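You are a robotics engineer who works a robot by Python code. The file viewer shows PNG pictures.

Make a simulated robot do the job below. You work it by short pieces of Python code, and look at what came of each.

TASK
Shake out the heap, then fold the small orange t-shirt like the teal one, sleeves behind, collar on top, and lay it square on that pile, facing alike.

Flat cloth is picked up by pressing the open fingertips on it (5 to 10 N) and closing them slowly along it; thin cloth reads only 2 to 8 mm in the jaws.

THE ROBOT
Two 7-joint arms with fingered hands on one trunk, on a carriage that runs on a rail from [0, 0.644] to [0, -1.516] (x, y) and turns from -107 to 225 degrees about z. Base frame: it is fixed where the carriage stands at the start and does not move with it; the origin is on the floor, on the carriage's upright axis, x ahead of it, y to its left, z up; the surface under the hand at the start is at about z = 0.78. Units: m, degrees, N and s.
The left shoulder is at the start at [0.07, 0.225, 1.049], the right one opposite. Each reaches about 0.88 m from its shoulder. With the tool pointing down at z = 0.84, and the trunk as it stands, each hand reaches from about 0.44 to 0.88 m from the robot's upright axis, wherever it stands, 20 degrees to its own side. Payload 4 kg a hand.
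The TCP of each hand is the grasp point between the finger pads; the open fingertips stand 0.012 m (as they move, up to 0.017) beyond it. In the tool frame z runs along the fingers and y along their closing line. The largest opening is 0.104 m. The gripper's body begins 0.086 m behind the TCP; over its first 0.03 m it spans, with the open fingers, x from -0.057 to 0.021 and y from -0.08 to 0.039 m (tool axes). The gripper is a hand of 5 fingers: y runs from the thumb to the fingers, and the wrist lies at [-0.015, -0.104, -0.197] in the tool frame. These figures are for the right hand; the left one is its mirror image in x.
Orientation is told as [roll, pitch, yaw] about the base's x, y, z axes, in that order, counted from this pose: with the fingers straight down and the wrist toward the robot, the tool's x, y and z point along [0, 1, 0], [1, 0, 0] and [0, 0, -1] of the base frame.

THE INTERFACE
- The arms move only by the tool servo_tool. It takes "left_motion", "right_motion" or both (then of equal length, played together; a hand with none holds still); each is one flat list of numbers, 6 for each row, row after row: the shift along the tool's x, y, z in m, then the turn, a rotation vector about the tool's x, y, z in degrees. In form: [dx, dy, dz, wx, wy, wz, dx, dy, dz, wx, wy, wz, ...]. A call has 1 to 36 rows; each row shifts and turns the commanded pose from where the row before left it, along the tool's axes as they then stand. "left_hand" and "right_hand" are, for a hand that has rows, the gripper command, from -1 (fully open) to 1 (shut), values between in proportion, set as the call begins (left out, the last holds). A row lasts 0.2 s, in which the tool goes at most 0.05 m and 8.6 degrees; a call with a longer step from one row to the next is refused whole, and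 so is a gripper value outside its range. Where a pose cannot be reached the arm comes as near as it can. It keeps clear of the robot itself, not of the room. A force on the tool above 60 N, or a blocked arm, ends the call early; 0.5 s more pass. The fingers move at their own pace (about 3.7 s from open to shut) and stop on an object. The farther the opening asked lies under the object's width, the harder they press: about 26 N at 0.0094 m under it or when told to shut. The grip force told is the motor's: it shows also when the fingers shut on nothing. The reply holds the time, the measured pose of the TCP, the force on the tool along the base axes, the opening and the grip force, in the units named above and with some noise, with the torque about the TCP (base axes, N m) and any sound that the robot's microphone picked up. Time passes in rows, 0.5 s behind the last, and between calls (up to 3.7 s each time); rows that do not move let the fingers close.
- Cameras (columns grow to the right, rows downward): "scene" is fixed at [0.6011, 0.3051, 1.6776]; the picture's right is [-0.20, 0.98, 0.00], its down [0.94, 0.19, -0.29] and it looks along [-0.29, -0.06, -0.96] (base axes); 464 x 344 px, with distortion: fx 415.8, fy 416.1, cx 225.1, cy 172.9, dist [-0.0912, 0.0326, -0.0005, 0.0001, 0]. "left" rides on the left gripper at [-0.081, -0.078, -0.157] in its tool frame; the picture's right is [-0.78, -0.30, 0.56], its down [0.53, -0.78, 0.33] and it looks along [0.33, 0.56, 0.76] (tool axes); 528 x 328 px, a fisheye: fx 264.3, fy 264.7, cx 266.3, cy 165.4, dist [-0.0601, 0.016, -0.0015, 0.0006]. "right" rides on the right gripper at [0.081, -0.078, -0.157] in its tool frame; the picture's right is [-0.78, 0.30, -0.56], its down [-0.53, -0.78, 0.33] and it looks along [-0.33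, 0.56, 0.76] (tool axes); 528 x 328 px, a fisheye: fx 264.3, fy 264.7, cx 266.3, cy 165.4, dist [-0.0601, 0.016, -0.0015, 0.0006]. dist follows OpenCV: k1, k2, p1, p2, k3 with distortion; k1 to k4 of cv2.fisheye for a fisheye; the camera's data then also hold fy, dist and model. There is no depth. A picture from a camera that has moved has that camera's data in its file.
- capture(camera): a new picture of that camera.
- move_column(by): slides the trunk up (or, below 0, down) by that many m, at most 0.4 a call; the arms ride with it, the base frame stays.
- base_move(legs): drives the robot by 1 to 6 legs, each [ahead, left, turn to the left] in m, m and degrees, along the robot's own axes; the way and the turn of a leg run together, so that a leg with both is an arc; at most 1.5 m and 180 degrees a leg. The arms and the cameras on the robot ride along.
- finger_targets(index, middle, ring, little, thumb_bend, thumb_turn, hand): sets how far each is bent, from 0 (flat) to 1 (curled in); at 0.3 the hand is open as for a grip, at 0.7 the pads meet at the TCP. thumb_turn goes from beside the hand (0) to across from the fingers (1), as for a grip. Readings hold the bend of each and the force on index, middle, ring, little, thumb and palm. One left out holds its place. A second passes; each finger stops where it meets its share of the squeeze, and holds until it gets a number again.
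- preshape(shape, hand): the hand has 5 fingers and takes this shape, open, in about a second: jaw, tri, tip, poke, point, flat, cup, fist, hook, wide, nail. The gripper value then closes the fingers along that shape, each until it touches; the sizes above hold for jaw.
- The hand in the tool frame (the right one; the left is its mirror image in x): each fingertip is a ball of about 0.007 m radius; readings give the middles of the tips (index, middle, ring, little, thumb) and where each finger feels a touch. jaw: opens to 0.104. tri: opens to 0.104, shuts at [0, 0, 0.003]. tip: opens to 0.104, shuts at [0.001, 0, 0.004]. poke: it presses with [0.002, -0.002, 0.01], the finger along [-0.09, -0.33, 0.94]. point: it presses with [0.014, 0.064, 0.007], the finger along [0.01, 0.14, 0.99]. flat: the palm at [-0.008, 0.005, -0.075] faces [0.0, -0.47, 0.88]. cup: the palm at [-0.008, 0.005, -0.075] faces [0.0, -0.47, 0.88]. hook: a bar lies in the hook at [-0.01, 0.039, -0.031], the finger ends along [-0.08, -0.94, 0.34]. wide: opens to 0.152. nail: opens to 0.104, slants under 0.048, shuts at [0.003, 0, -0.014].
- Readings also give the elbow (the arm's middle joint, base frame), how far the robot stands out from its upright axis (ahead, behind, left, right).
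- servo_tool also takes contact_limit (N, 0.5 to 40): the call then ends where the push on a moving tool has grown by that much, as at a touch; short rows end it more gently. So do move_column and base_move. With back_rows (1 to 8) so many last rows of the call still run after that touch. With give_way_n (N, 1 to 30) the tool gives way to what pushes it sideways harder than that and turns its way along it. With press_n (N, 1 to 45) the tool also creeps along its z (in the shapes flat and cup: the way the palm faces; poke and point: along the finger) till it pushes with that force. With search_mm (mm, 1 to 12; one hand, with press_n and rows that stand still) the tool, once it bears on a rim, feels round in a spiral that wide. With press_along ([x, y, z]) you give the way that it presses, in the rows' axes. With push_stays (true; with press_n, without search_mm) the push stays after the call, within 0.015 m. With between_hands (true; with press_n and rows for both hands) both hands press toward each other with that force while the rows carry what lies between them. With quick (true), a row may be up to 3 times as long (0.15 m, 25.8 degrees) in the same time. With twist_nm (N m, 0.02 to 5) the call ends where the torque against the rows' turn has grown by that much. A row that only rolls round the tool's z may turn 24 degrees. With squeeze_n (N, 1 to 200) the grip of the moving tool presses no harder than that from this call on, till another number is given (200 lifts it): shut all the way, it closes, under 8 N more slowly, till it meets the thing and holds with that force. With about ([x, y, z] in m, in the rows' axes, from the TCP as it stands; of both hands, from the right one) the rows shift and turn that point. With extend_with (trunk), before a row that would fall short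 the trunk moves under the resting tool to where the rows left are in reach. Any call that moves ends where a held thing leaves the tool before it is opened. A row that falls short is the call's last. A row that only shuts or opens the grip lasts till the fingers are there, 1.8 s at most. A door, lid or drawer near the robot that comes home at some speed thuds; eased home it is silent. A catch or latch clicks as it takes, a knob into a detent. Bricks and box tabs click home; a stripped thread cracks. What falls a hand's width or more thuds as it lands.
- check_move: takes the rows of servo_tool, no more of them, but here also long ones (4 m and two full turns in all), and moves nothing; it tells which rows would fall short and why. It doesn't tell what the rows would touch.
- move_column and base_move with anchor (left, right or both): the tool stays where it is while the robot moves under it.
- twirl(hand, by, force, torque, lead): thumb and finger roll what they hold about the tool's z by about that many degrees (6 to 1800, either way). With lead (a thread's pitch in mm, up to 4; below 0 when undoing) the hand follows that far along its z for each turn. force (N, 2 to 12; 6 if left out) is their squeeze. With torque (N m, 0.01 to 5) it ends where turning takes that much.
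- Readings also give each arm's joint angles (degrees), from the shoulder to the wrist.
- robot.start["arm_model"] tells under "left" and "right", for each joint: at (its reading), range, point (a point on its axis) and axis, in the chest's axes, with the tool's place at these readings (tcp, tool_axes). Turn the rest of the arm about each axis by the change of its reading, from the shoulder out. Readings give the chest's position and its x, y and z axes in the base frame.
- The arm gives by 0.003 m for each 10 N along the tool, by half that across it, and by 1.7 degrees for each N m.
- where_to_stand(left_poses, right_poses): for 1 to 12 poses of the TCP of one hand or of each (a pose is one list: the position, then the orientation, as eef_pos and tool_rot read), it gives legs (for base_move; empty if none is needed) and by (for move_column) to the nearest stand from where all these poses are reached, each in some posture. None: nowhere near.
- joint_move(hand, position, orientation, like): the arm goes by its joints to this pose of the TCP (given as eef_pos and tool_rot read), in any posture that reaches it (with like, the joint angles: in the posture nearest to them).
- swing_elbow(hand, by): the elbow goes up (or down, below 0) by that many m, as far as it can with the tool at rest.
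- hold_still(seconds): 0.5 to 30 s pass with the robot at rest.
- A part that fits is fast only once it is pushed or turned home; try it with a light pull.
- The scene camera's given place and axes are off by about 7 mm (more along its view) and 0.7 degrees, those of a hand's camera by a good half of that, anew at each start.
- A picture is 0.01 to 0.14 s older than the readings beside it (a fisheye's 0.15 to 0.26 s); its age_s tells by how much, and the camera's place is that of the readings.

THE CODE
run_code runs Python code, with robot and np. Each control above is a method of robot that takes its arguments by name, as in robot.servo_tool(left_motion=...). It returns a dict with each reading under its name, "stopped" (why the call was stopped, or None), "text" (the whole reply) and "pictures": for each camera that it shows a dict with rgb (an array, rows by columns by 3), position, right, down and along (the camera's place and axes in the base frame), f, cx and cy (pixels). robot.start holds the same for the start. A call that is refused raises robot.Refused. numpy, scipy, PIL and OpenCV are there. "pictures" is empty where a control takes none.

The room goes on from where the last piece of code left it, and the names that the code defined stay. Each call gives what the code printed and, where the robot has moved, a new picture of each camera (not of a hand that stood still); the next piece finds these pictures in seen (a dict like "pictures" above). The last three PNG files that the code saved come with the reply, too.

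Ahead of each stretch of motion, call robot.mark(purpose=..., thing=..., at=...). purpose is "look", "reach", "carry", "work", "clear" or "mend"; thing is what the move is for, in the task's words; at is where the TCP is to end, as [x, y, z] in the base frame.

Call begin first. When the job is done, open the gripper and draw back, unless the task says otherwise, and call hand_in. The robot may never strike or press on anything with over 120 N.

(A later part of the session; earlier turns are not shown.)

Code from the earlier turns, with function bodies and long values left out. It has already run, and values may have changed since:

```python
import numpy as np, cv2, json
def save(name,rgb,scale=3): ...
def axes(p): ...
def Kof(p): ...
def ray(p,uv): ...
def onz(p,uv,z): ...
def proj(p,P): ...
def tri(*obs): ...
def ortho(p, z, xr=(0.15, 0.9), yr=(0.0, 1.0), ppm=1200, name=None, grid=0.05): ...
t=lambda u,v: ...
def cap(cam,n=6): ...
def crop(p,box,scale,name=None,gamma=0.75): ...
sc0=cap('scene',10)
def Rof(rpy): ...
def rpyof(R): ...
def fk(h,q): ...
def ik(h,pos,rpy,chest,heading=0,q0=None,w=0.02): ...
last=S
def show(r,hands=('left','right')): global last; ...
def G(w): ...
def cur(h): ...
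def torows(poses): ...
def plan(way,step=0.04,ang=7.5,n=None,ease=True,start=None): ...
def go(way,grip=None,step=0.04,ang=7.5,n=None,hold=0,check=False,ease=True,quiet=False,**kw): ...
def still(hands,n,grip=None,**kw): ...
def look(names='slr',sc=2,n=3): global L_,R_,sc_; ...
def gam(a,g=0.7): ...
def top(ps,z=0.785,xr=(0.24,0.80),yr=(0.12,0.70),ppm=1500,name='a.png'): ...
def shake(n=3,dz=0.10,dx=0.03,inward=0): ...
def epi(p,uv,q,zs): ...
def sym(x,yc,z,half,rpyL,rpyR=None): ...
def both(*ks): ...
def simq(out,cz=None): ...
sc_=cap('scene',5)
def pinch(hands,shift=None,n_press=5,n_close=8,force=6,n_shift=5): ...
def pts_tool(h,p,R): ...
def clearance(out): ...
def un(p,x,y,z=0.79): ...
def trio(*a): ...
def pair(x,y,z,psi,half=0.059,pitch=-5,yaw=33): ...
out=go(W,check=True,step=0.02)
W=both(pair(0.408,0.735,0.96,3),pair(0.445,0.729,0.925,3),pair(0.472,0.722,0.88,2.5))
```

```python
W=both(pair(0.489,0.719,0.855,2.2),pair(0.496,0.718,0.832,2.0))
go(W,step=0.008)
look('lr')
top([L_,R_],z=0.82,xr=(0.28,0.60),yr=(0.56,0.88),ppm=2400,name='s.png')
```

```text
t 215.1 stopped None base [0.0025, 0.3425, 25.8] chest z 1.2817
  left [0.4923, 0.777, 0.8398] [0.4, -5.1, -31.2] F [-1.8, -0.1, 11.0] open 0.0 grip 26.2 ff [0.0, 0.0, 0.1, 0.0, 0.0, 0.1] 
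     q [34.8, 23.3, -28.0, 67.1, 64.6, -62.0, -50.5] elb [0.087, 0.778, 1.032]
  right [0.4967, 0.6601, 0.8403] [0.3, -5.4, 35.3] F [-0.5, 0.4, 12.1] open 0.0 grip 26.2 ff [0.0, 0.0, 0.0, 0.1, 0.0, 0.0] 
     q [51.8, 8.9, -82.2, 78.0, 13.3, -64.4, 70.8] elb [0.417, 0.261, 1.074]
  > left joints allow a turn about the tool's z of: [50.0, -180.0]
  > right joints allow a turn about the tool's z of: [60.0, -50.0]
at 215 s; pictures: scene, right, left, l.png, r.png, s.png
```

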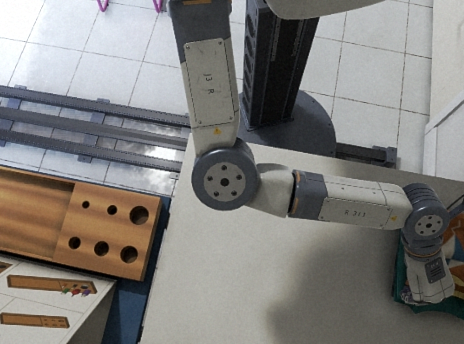

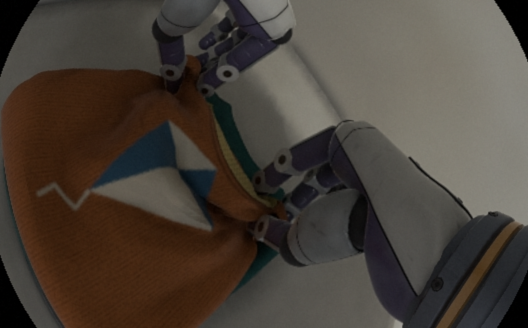

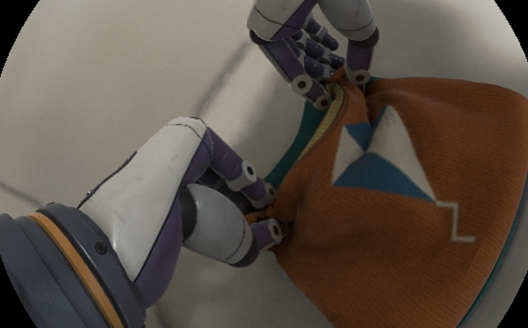

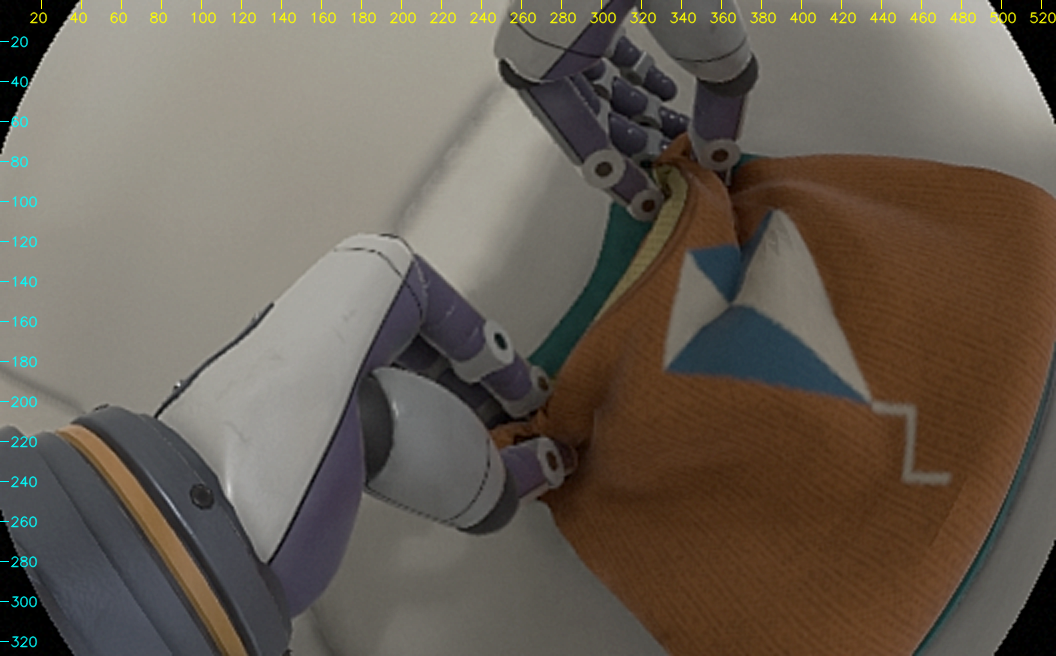

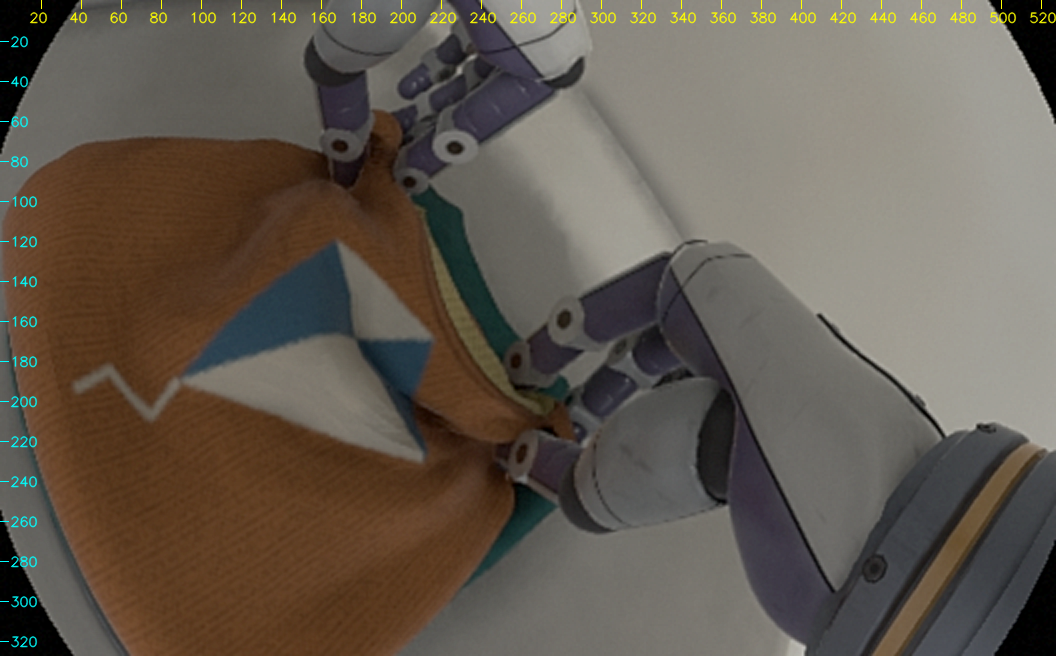

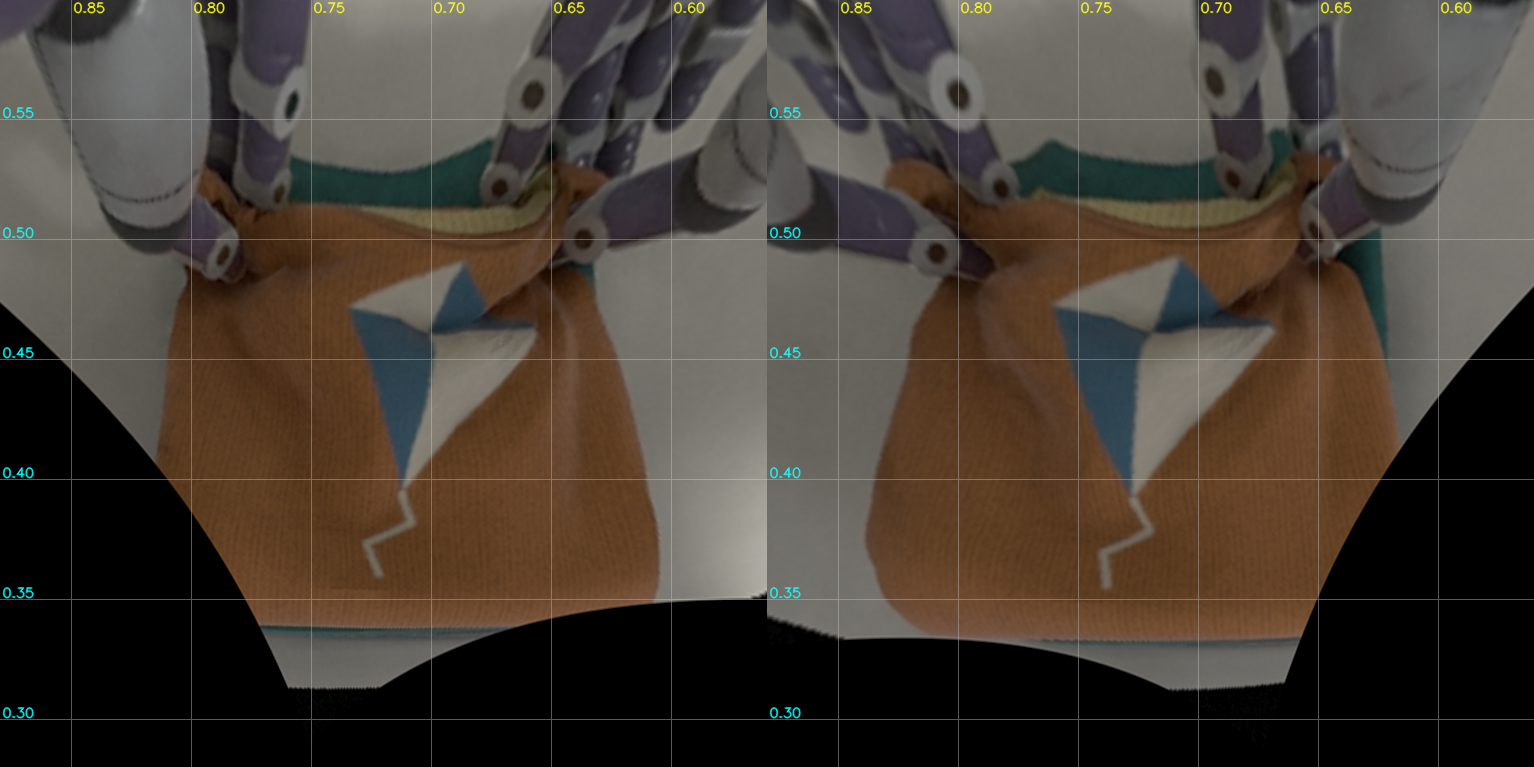

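```python
look('slr')
print(last['text'])
```

```text
t: 215.1
left_eef_pos: [0.4923, 0.777, 0.8398]
left_tool_rot: [0.4, -5.1, -31.2]
left_ft_force: [-1.8, -0.1, 11.0]
left_ft_torque: [0.02, 0.24, 0.01]
left_opening: 0.0
left_grip_force: 26.2
left_shape: jaw
left_bend: [0.7, 0.71, 0.72, 0.72, 0.63, 1.0]
left_finger forces: [0.0, 0.0, 0.1, 0.0, 0.0, 0.1]
left_fingertips: [[-0.0063, 0.0007, 0.0043], [0.0136, 0.0002, 0.0039], [0.028, -0.0013, -0.0007], [0.0424, 0.0031, -0.0123], [-0.0012, -0.0149, 0.0016]]
left_joint angles: [34.8, 23.3, -28.0, 67.1, 64.6, -62.0, -50.5]
left_elbow: [0.087, 0.778, 1.032]
right_eef_pos: [0.4967, 0.6601, 0.8403]
right_tool_rot: [0.3, -5.4, 35.3]
right_ft_force: [-0.5, 0.4, 12.1]
right_ft_torque: [0.02, 0.09, -0.04]
right_opening: 0.0
right_grip_force: 26.2
right_shape: jaw
right_bend: [0.65, 0.71, 0.72, 0.72, 0.69, 1.0]
right_finger forces: [0.0, 0.0, 0.0, 0.1, 0.0, 0.0]
right_fingertips: [[0.016, 0.009, 0.0045], [-0.0109, 0.0011, 0.0045], [-0.0269, -0.0007, 0.0016], [-0.0429, 0.0026, -0.0122], [0.0053, -0.0089, 0.0019]]
right_joint angles: [51.8, 8.9, -82.2, 78.0, 13.3, -64.4, 70.8]
right_elbow: [0.417, 0.261, 1.074]
left joints allow a turn about the tool's z of: [50.0, -180.0]
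right joints allow a turn about the tool's z of: [60.0, -50.0]
trunk travel left (down, up): [-0.776, 0.164]
robot x, y, heading: [0.0025, 0.3425, 25.8]
stands out: [0.69, 1.02, 0.52, 1.93]
chest position: [-0.0028, 0.3445, 1.2817]
chest axes: [[0.9008, 0.4342, 0.0034], [-0.4342, 0.9008, 0.0005], [-0.0028, -0.0019, 1.0]]
at 215 s; pictures: s.png, l.png, r.png
```

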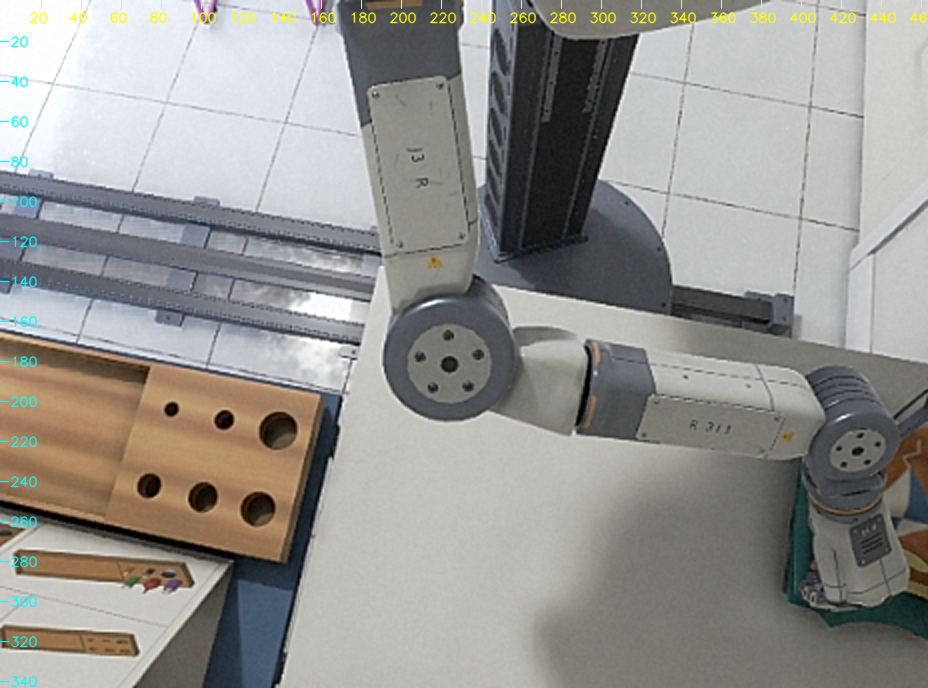

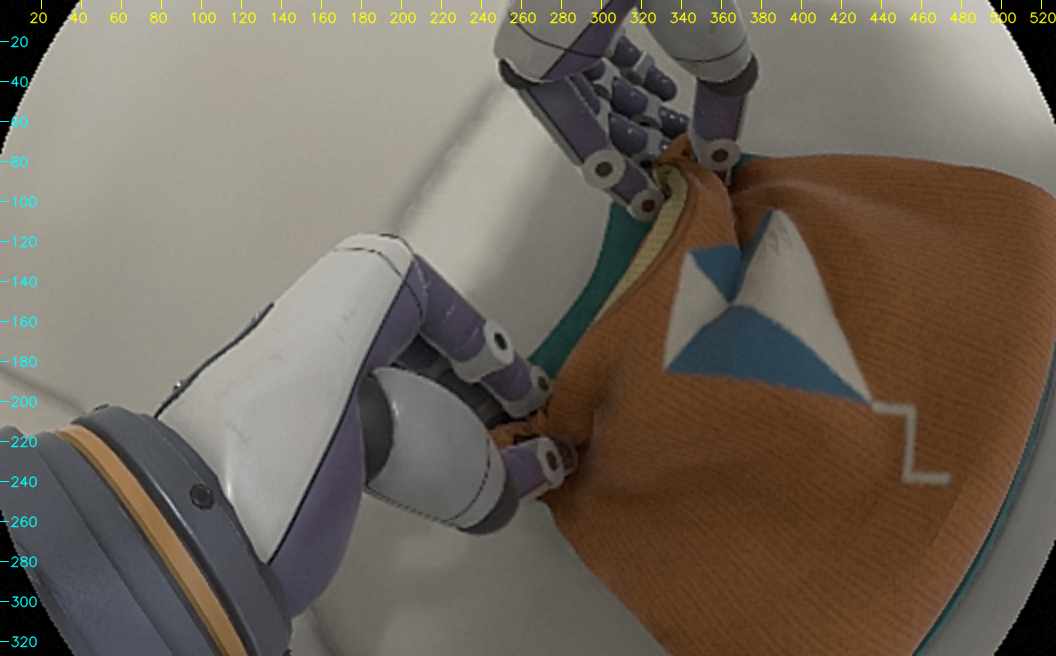

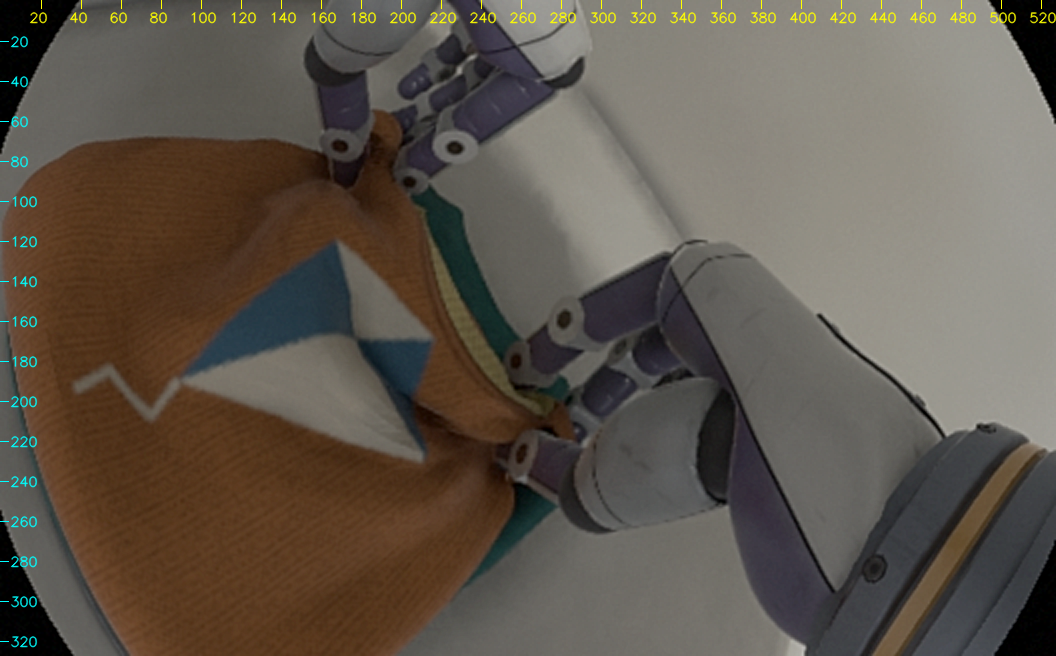

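```python
robot.mark(purpose='clear',thing='small orange t-shirt',at=[0.5145,0.7185,0.85])
pl,rl=cur('left');pr,rr=cur('right')
from scipy.spatial.transform import Rotation as Rot
B0=np.array([[0,1,0],[1,0,0],[0,0,-1.]]).T
def Rm(rpy): return Rot.from_euler('xyz',rpy,degrees=True).as_matrix()@B0
def rows_from(rpy,steps):
    R=Rm(rpy);o=[]
    for s in steps:o+=list(map(float,R.T@np.array(s)))+[0.,0.,0.]
    return o
dz=[0.004,0.004,0.001,0,0,0,0,0]
dx=[0,0.002,0.003,0.003,0.003,0.003,0.003,0.003]
r=robot.servo_tool(left_motion=rows_from(rl,[[a,0.0006,c] for a,c in zip(dx,dz)]),right_motion=rows_from(rr,[[a,-0.0006,c] for a,c in zip(dx,dz)]),left_hand=G(0.04),right_hand=G(0.04))
show(r);look('lr')
```

```text
t 217.2 stopped None base [0.0025, 0.3426, 25.8] chest z 1.2812
  left [0.5135, 0.7825, 0.8417] [0.1, -5.0, -31.4] F [0.1, 0.2, 0.3] open 0.0419 grip 0.0 ff [0.1, 0.0, 0.0, 0.0, 0.0, 0.0] 
     q [38.4, 21.1, -28.4, 61.6, 64.9, -62.2, -52.4] elb [0.108, 0.775, 1.041]
  right [0.5182, 0.6552, 0.842] [0.0, -4.9, 35.3] F [-0.4, 0.2, -0.3] open 0.0315 grip 1.5 ff [0.0, 0.0, 0.0, 0.0, 0.0, 0.1] 
     q [52.7, 10.0, -81.2, 76.9, 15.2, -63.1, 68.5] elb [0.423, 0.256, 1.079]
  > left joints allow a turn about the tool's z of: [40.0, -170.0]
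  > right joints allow a turn about the tool's z of: [70.0, -50.0]
at 217 s; pictures: scene, right, left, l.png, r.png
```

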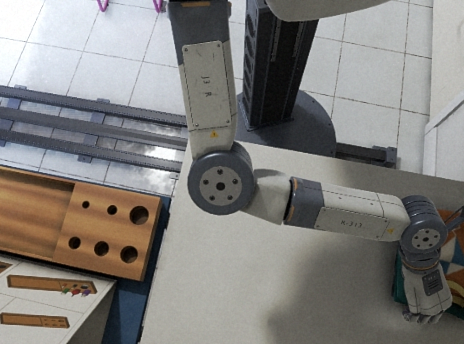

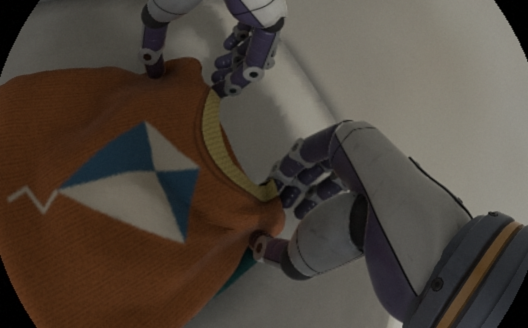

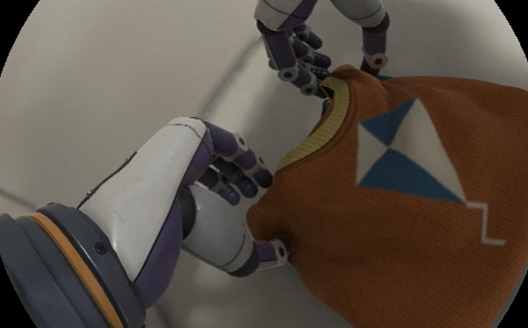

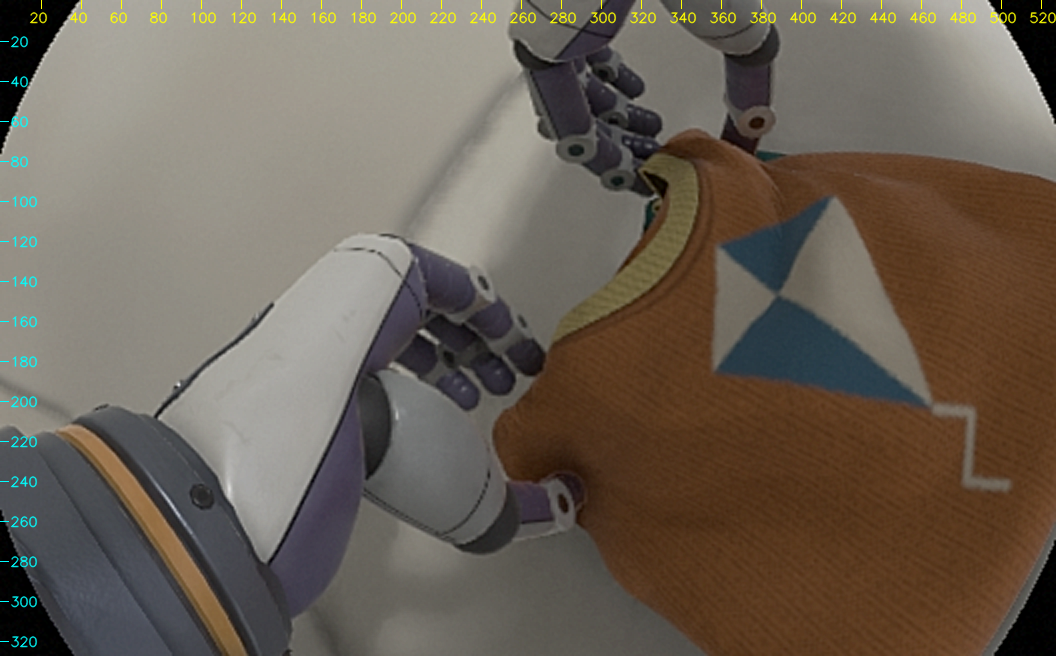

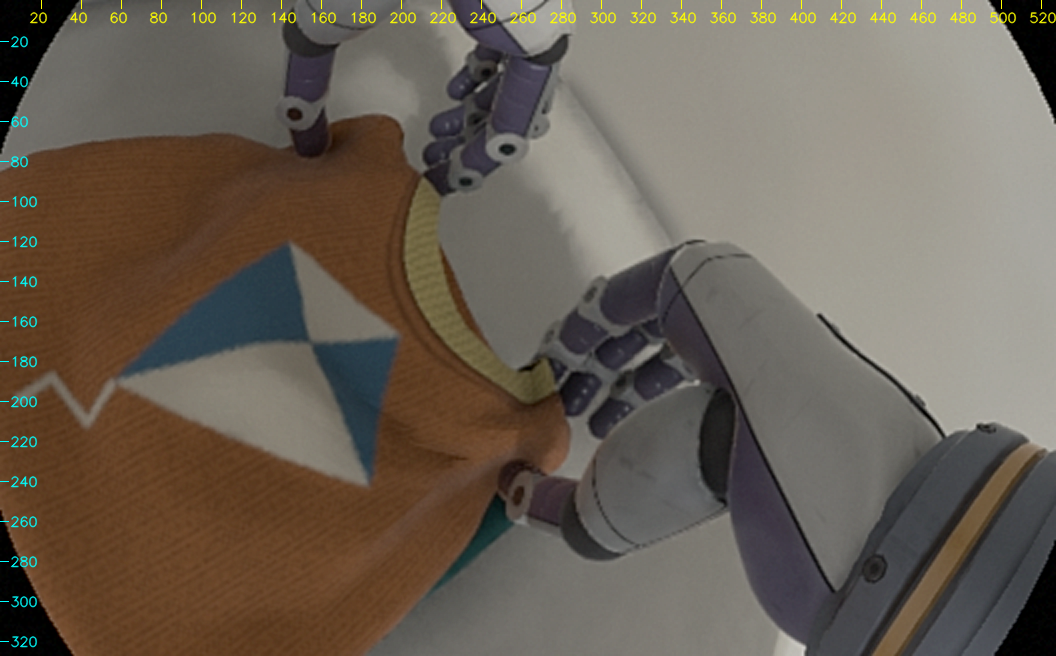

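```python
look('')
top([L_,R_],z=0.825,xr=(0.28,0.60),yr=(0.56,0.88),ppm=2400,name='a.png')
crop(R_,(180,100,340,300),5,'b.png');crop(L_,(250,20,430,180),5,'c.png')
```

```text
at 217 s; pictures: a.png, b.png, c.png
```

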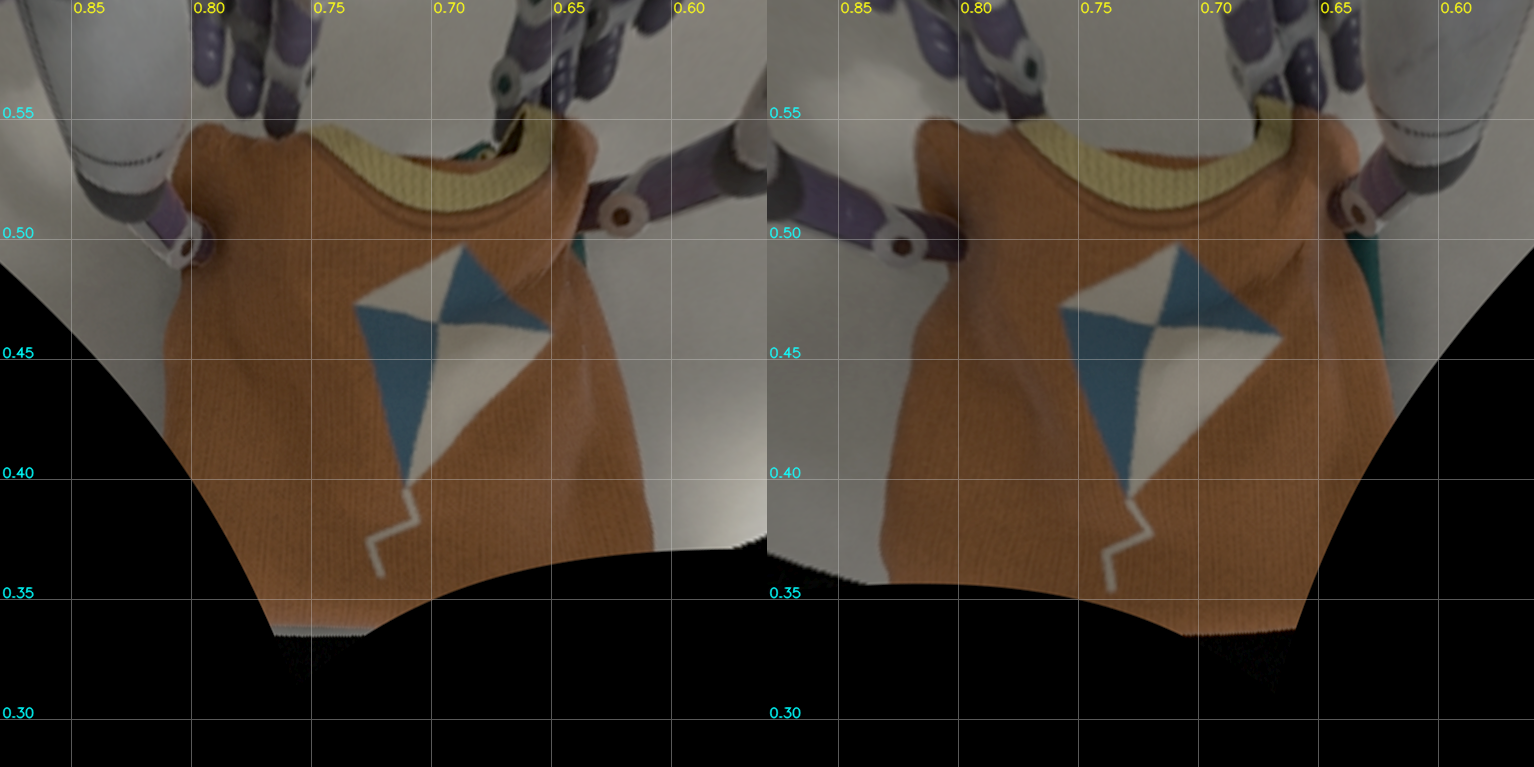

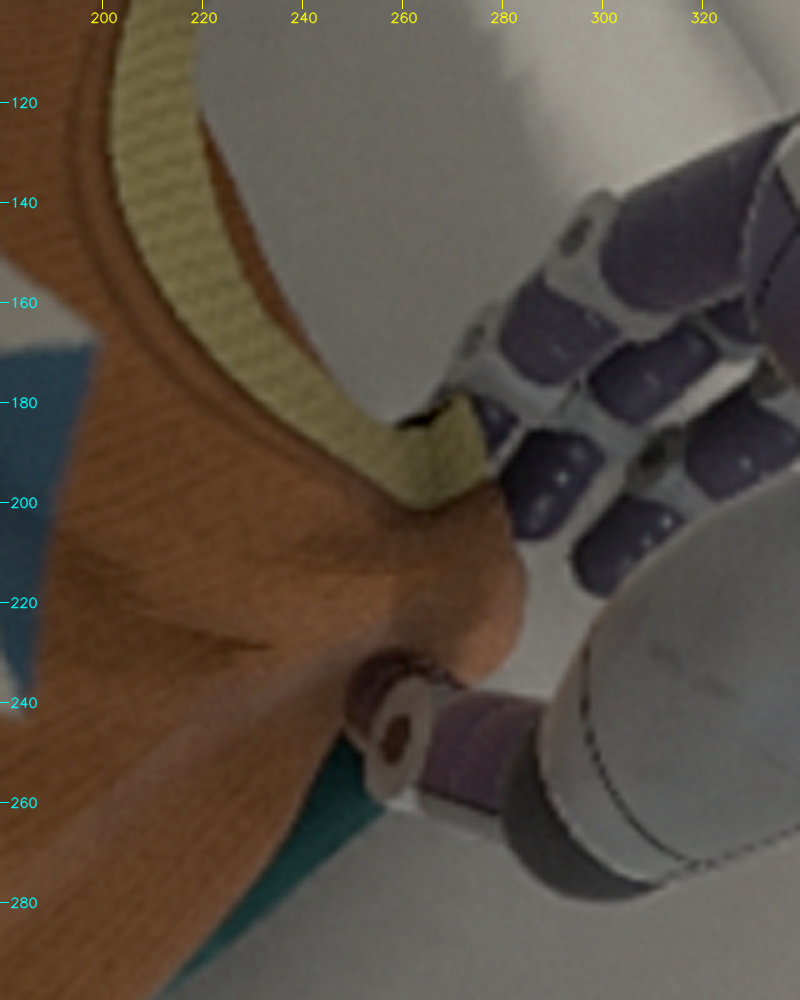

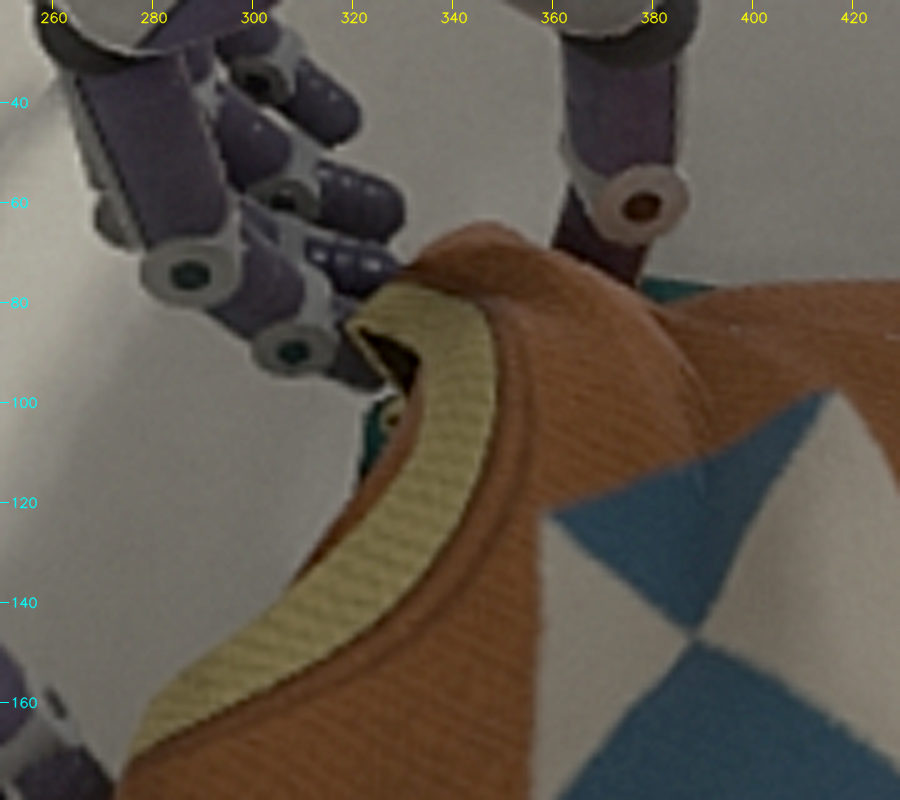

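```python
robot.mark(purpose='clear',thing='small orange t-shirt',at=[0.52,0.7185,0.93])
pl,rl=cur('left');pr,rr=cur('right')
dx=[0.002,0.003,0.003,0.003,0.002,0.001,0,0,0,-0.002,-0.003,-0.002,0]
dy=[0.001,0.002,0.003,0.003,0.003,0.002,0.001,0.001,0,0,0,0,0]
dz=[0,0,0,0.001,0.002,0.004,0.007,0.011,0.015,0.018,0.016,0.010,0.004]
r=robot.servo_tool(left_motion=rows_from(rl,[[a,b*0.8,c] for a,b,c in zip(dx,dy,dz)]),right_motion=rows_from(rr,[[a,-b*1.2,c] for a,b,c in zip(dx,dy,dz)]),left_hand=G(0.065),right_hand=G(0.065))
show(r);look('lr')
top([L_,R_],z=0.825,xr=(0.28,0.60),yr=(0.56,0.88),ppm=2400,name='a.png')
```

```text
t 220.4 stopped None base [0.0025, 0.3426, 25.8] chest z 1.2804
  left [0.5202, 0.7955, 0.9292] [0.1, -5.0, -31.3] F [0.4, 0.0, 0.2] open 0.063 grip 0.0 ff [0.0, 0.0, 0.1, 0.0, 0.0, 0.0] 
     q [43.8, 24.1, -27.4, 68.8, 64.9, -70.9, -44.5] elb [0.116, 0.797, 1.066]
  right [0.525, 0.6354, 0.9293] [0.0, -5.0, 35.3] F [0.0, 0.0, -0.4] open 0.0659 grip 0.0 ff [0.1, 0.1, 0.0, 0.0, 0.0, 0.1] 
     q [59.1, 15.7, -78.0, 90.0, 22.6, -73.0, 66.0] elb [0.452, 0.233, 1.113]
  > left joints allow a turn about the tool's z of: [50.0, -180.0]
  > right joints allow a turn about the tool's z of: [100.0, -140.0]
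at 220 s; pictures: scene, right, left, l.png, r.png, a.png
```

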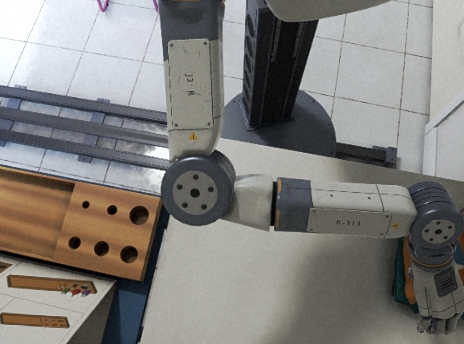

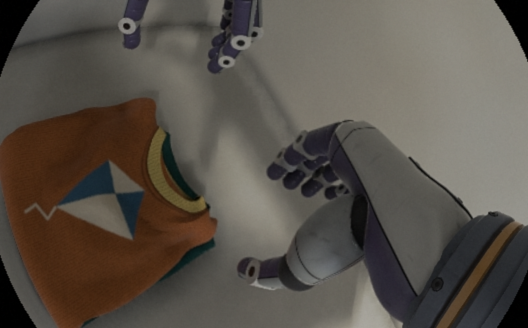

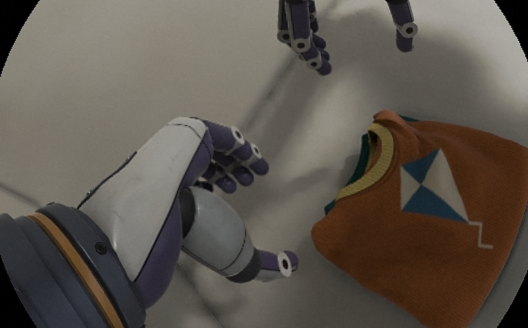

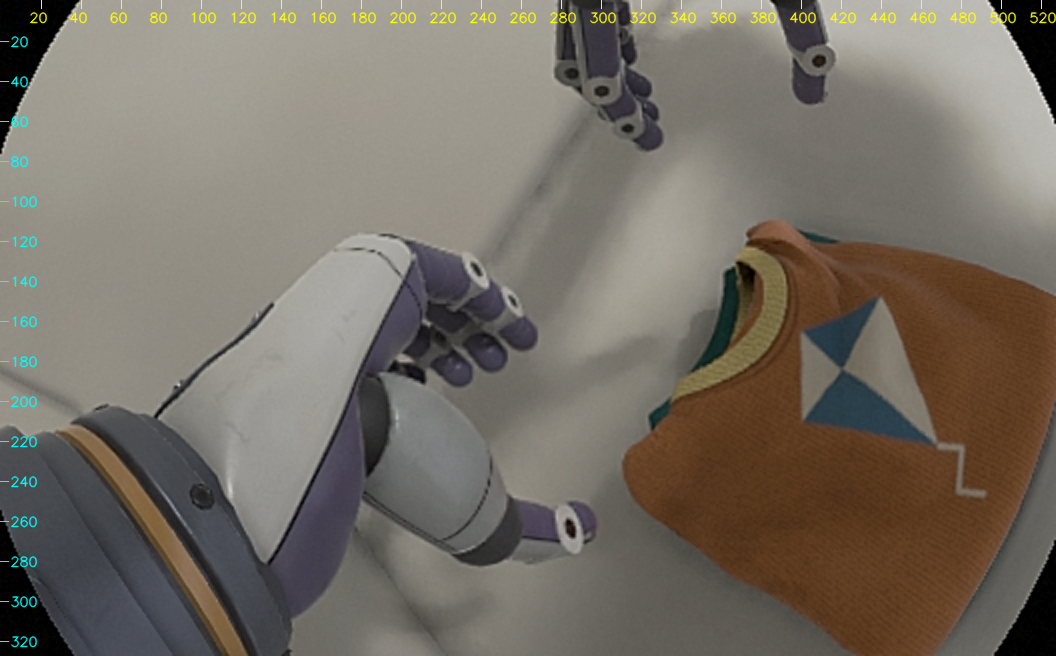

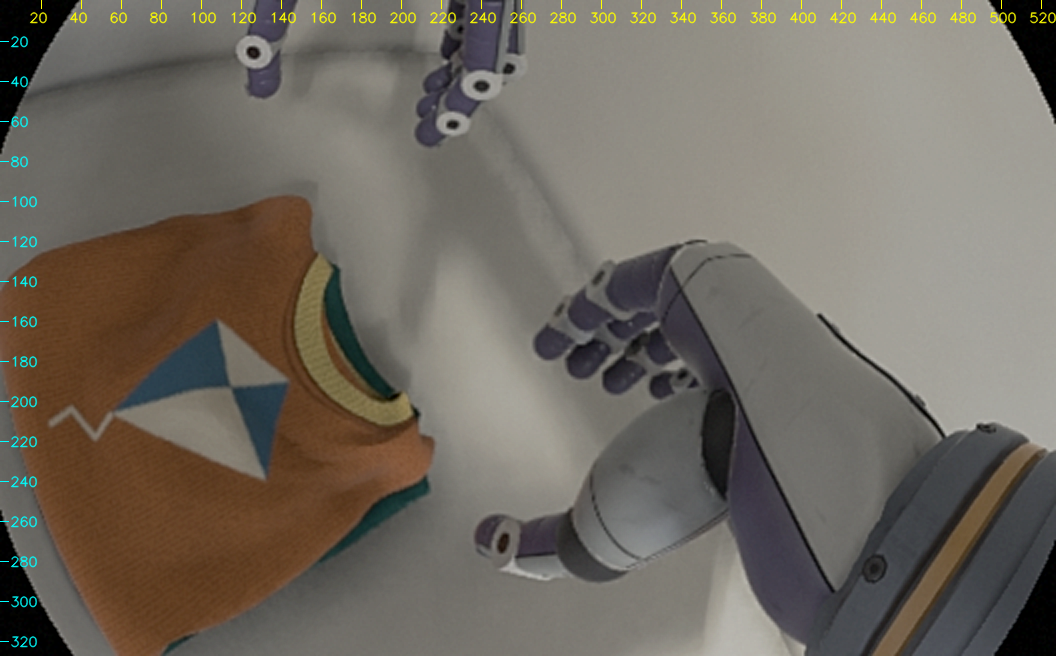

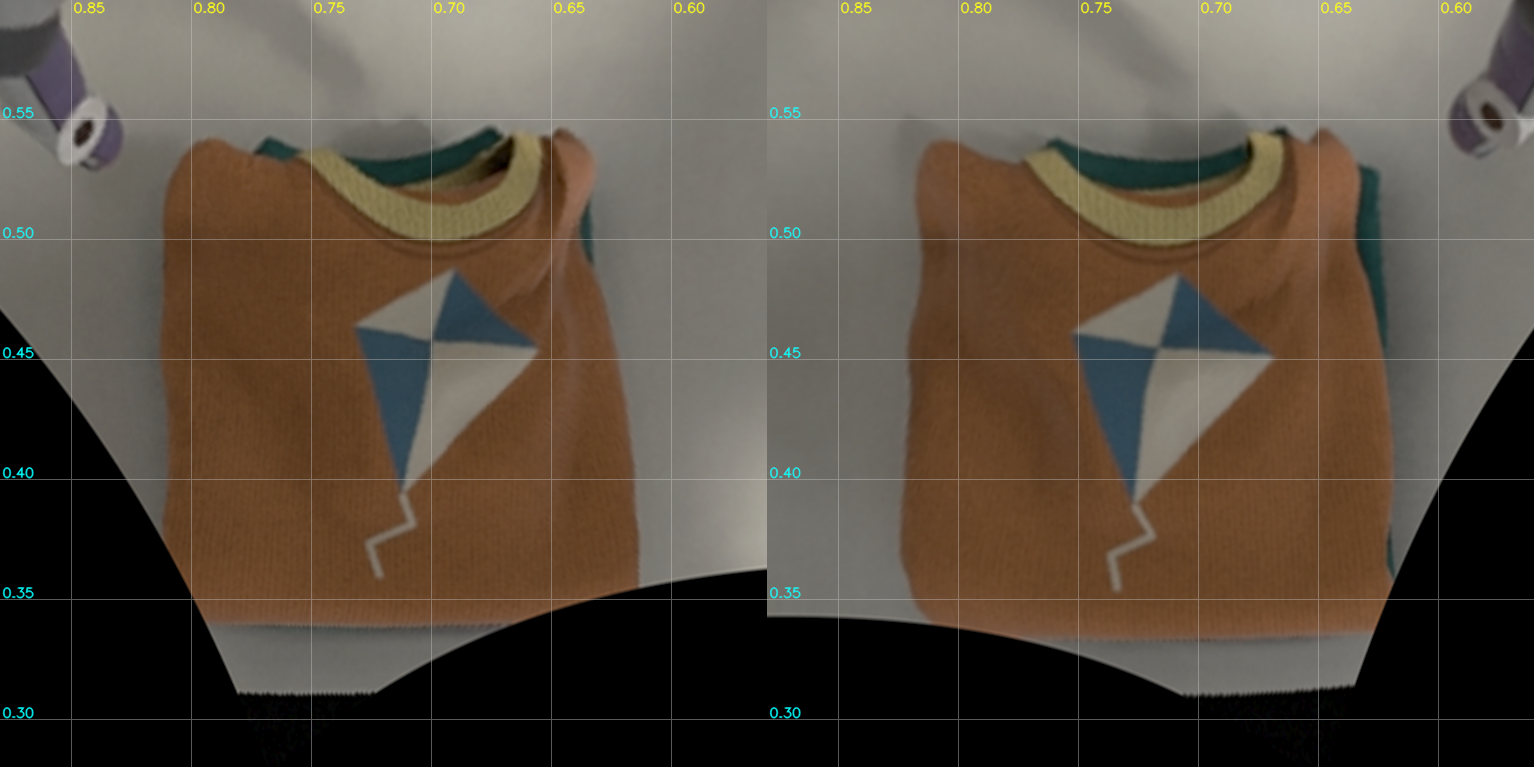

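```python
look('',n=6)
crop(R_,(130,140,250,280),7,'b.png');crop(L_,(340,90,460,210),7,'c.png')
top([L_,R_],z=0.845,xr=(0.30,0.58),yr=(0.58,0.86),ppm=2800,name='a.png')
```

```text
at 220 s; pictures: b.png, c.png, a.png
```

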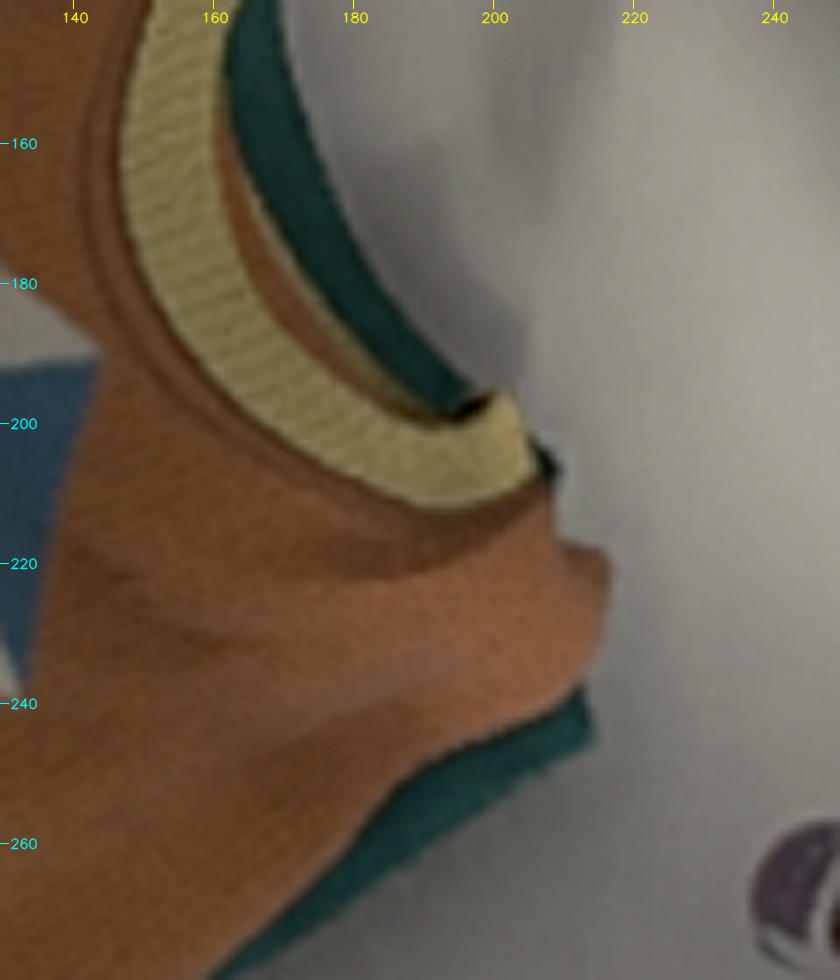

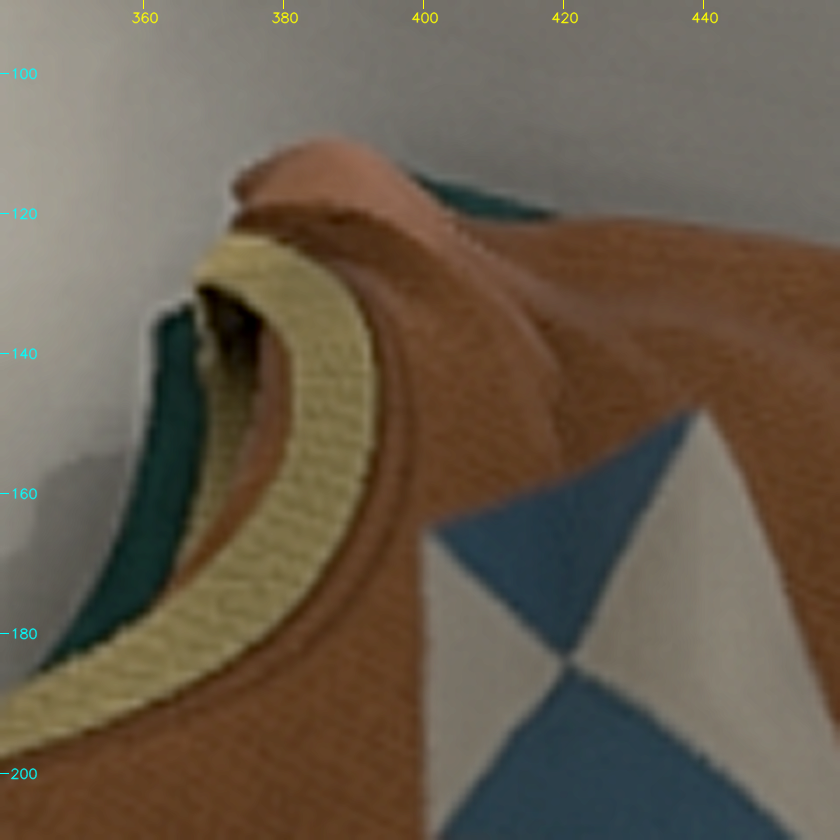

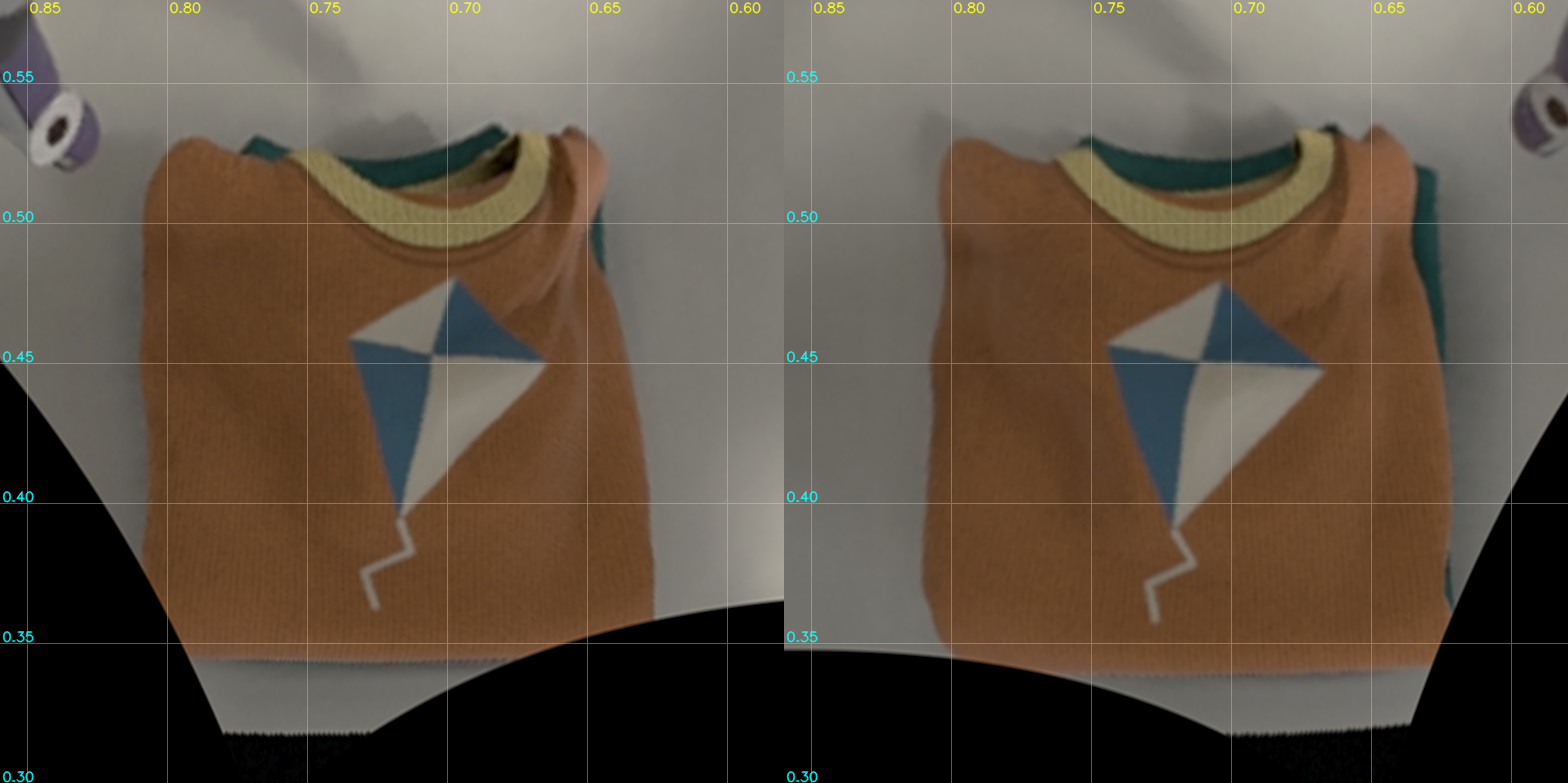

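```python
def uvo(p,x,y,z=0.845): return tuple(proj(p,np.array([[x,y,z]]))[0])
def px(c,r_,side):
    c=c-784*side
    return 0.58-(r_+.5)/2800,0.86-(c+.5)/2800
pts={'kite top':((455,279),(1222,281)),'kite c':((432,354),(1199,361)),'kite l':((349,339),(1107,345)),'kite r':((546,360),(1323,371)),'kite b':((400,517),(1173,527)),'tail':((376,608),(1155,622)),
'collar Lend':((303,150),(1073,147)),'collar Rend':((520,132),(1297,131)),'R sh tip':((570,126),(1377,126)),'L sh':((195,138),(965,139)),'teal Ltip':((257,136),(1088,137)),'teal Rtip':((497,125),(1333,125)),'collar front':((443,246),(1210,251))}
for k,(a,b) in pts.items():
    print(k,tri((L_,uvo(L_,*px(*a,0))),(R_,uvo(R_,*px(*b,1)))))
print(L_['position'],R_['position'])
crop(sc_,(370,190,464,344),6,'s.png')
```

```text
kite top (array([0.476, 0.701, 0.856]), [0.0002, 0.0002])
kite c (array([0.45 , 0.709, 0.856]), [0.0011, 0.0011])
kite l (array([0.454, 0.738, 0.862]), [0.0009, 0.0009])
kite r (array([0.448, 0.667, 0.85 ]), [0.0019, 0.0019])
kite b (array([0.394, 0.719, 0.853]), [0.0017, 0.0017])
tail (array([0.361, 0.726, 0.849]), [0.0024, 0.0024])
collar Lend (array([0.522, 0.752, 0.854]), [0.0005, 0.0005])
collar Rend (array([0.53 , 0.676, 0.85 ]), [0.0002, 0.0002])
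R sh tip (array([0.544, 0.648, 0.829]), [0.0001, 0.0001])
L sh (array([0.525, 0.789, 0.854]), [0.0001, 0.0001])
teal Ltip (array([0.551, 0.767, 0.809]), [0.0004, 0.0004])
teal Rtip (array([0.559, 0.666, 0.804]), [0.0003, 0.0003])
collar front (array([0.487, 0.705, 0.856]), [0.0007, 0.0007])
[0.4   0.773 1.078] [0.403 0.649 1.079]
at 220 s; pictures: s.png
```

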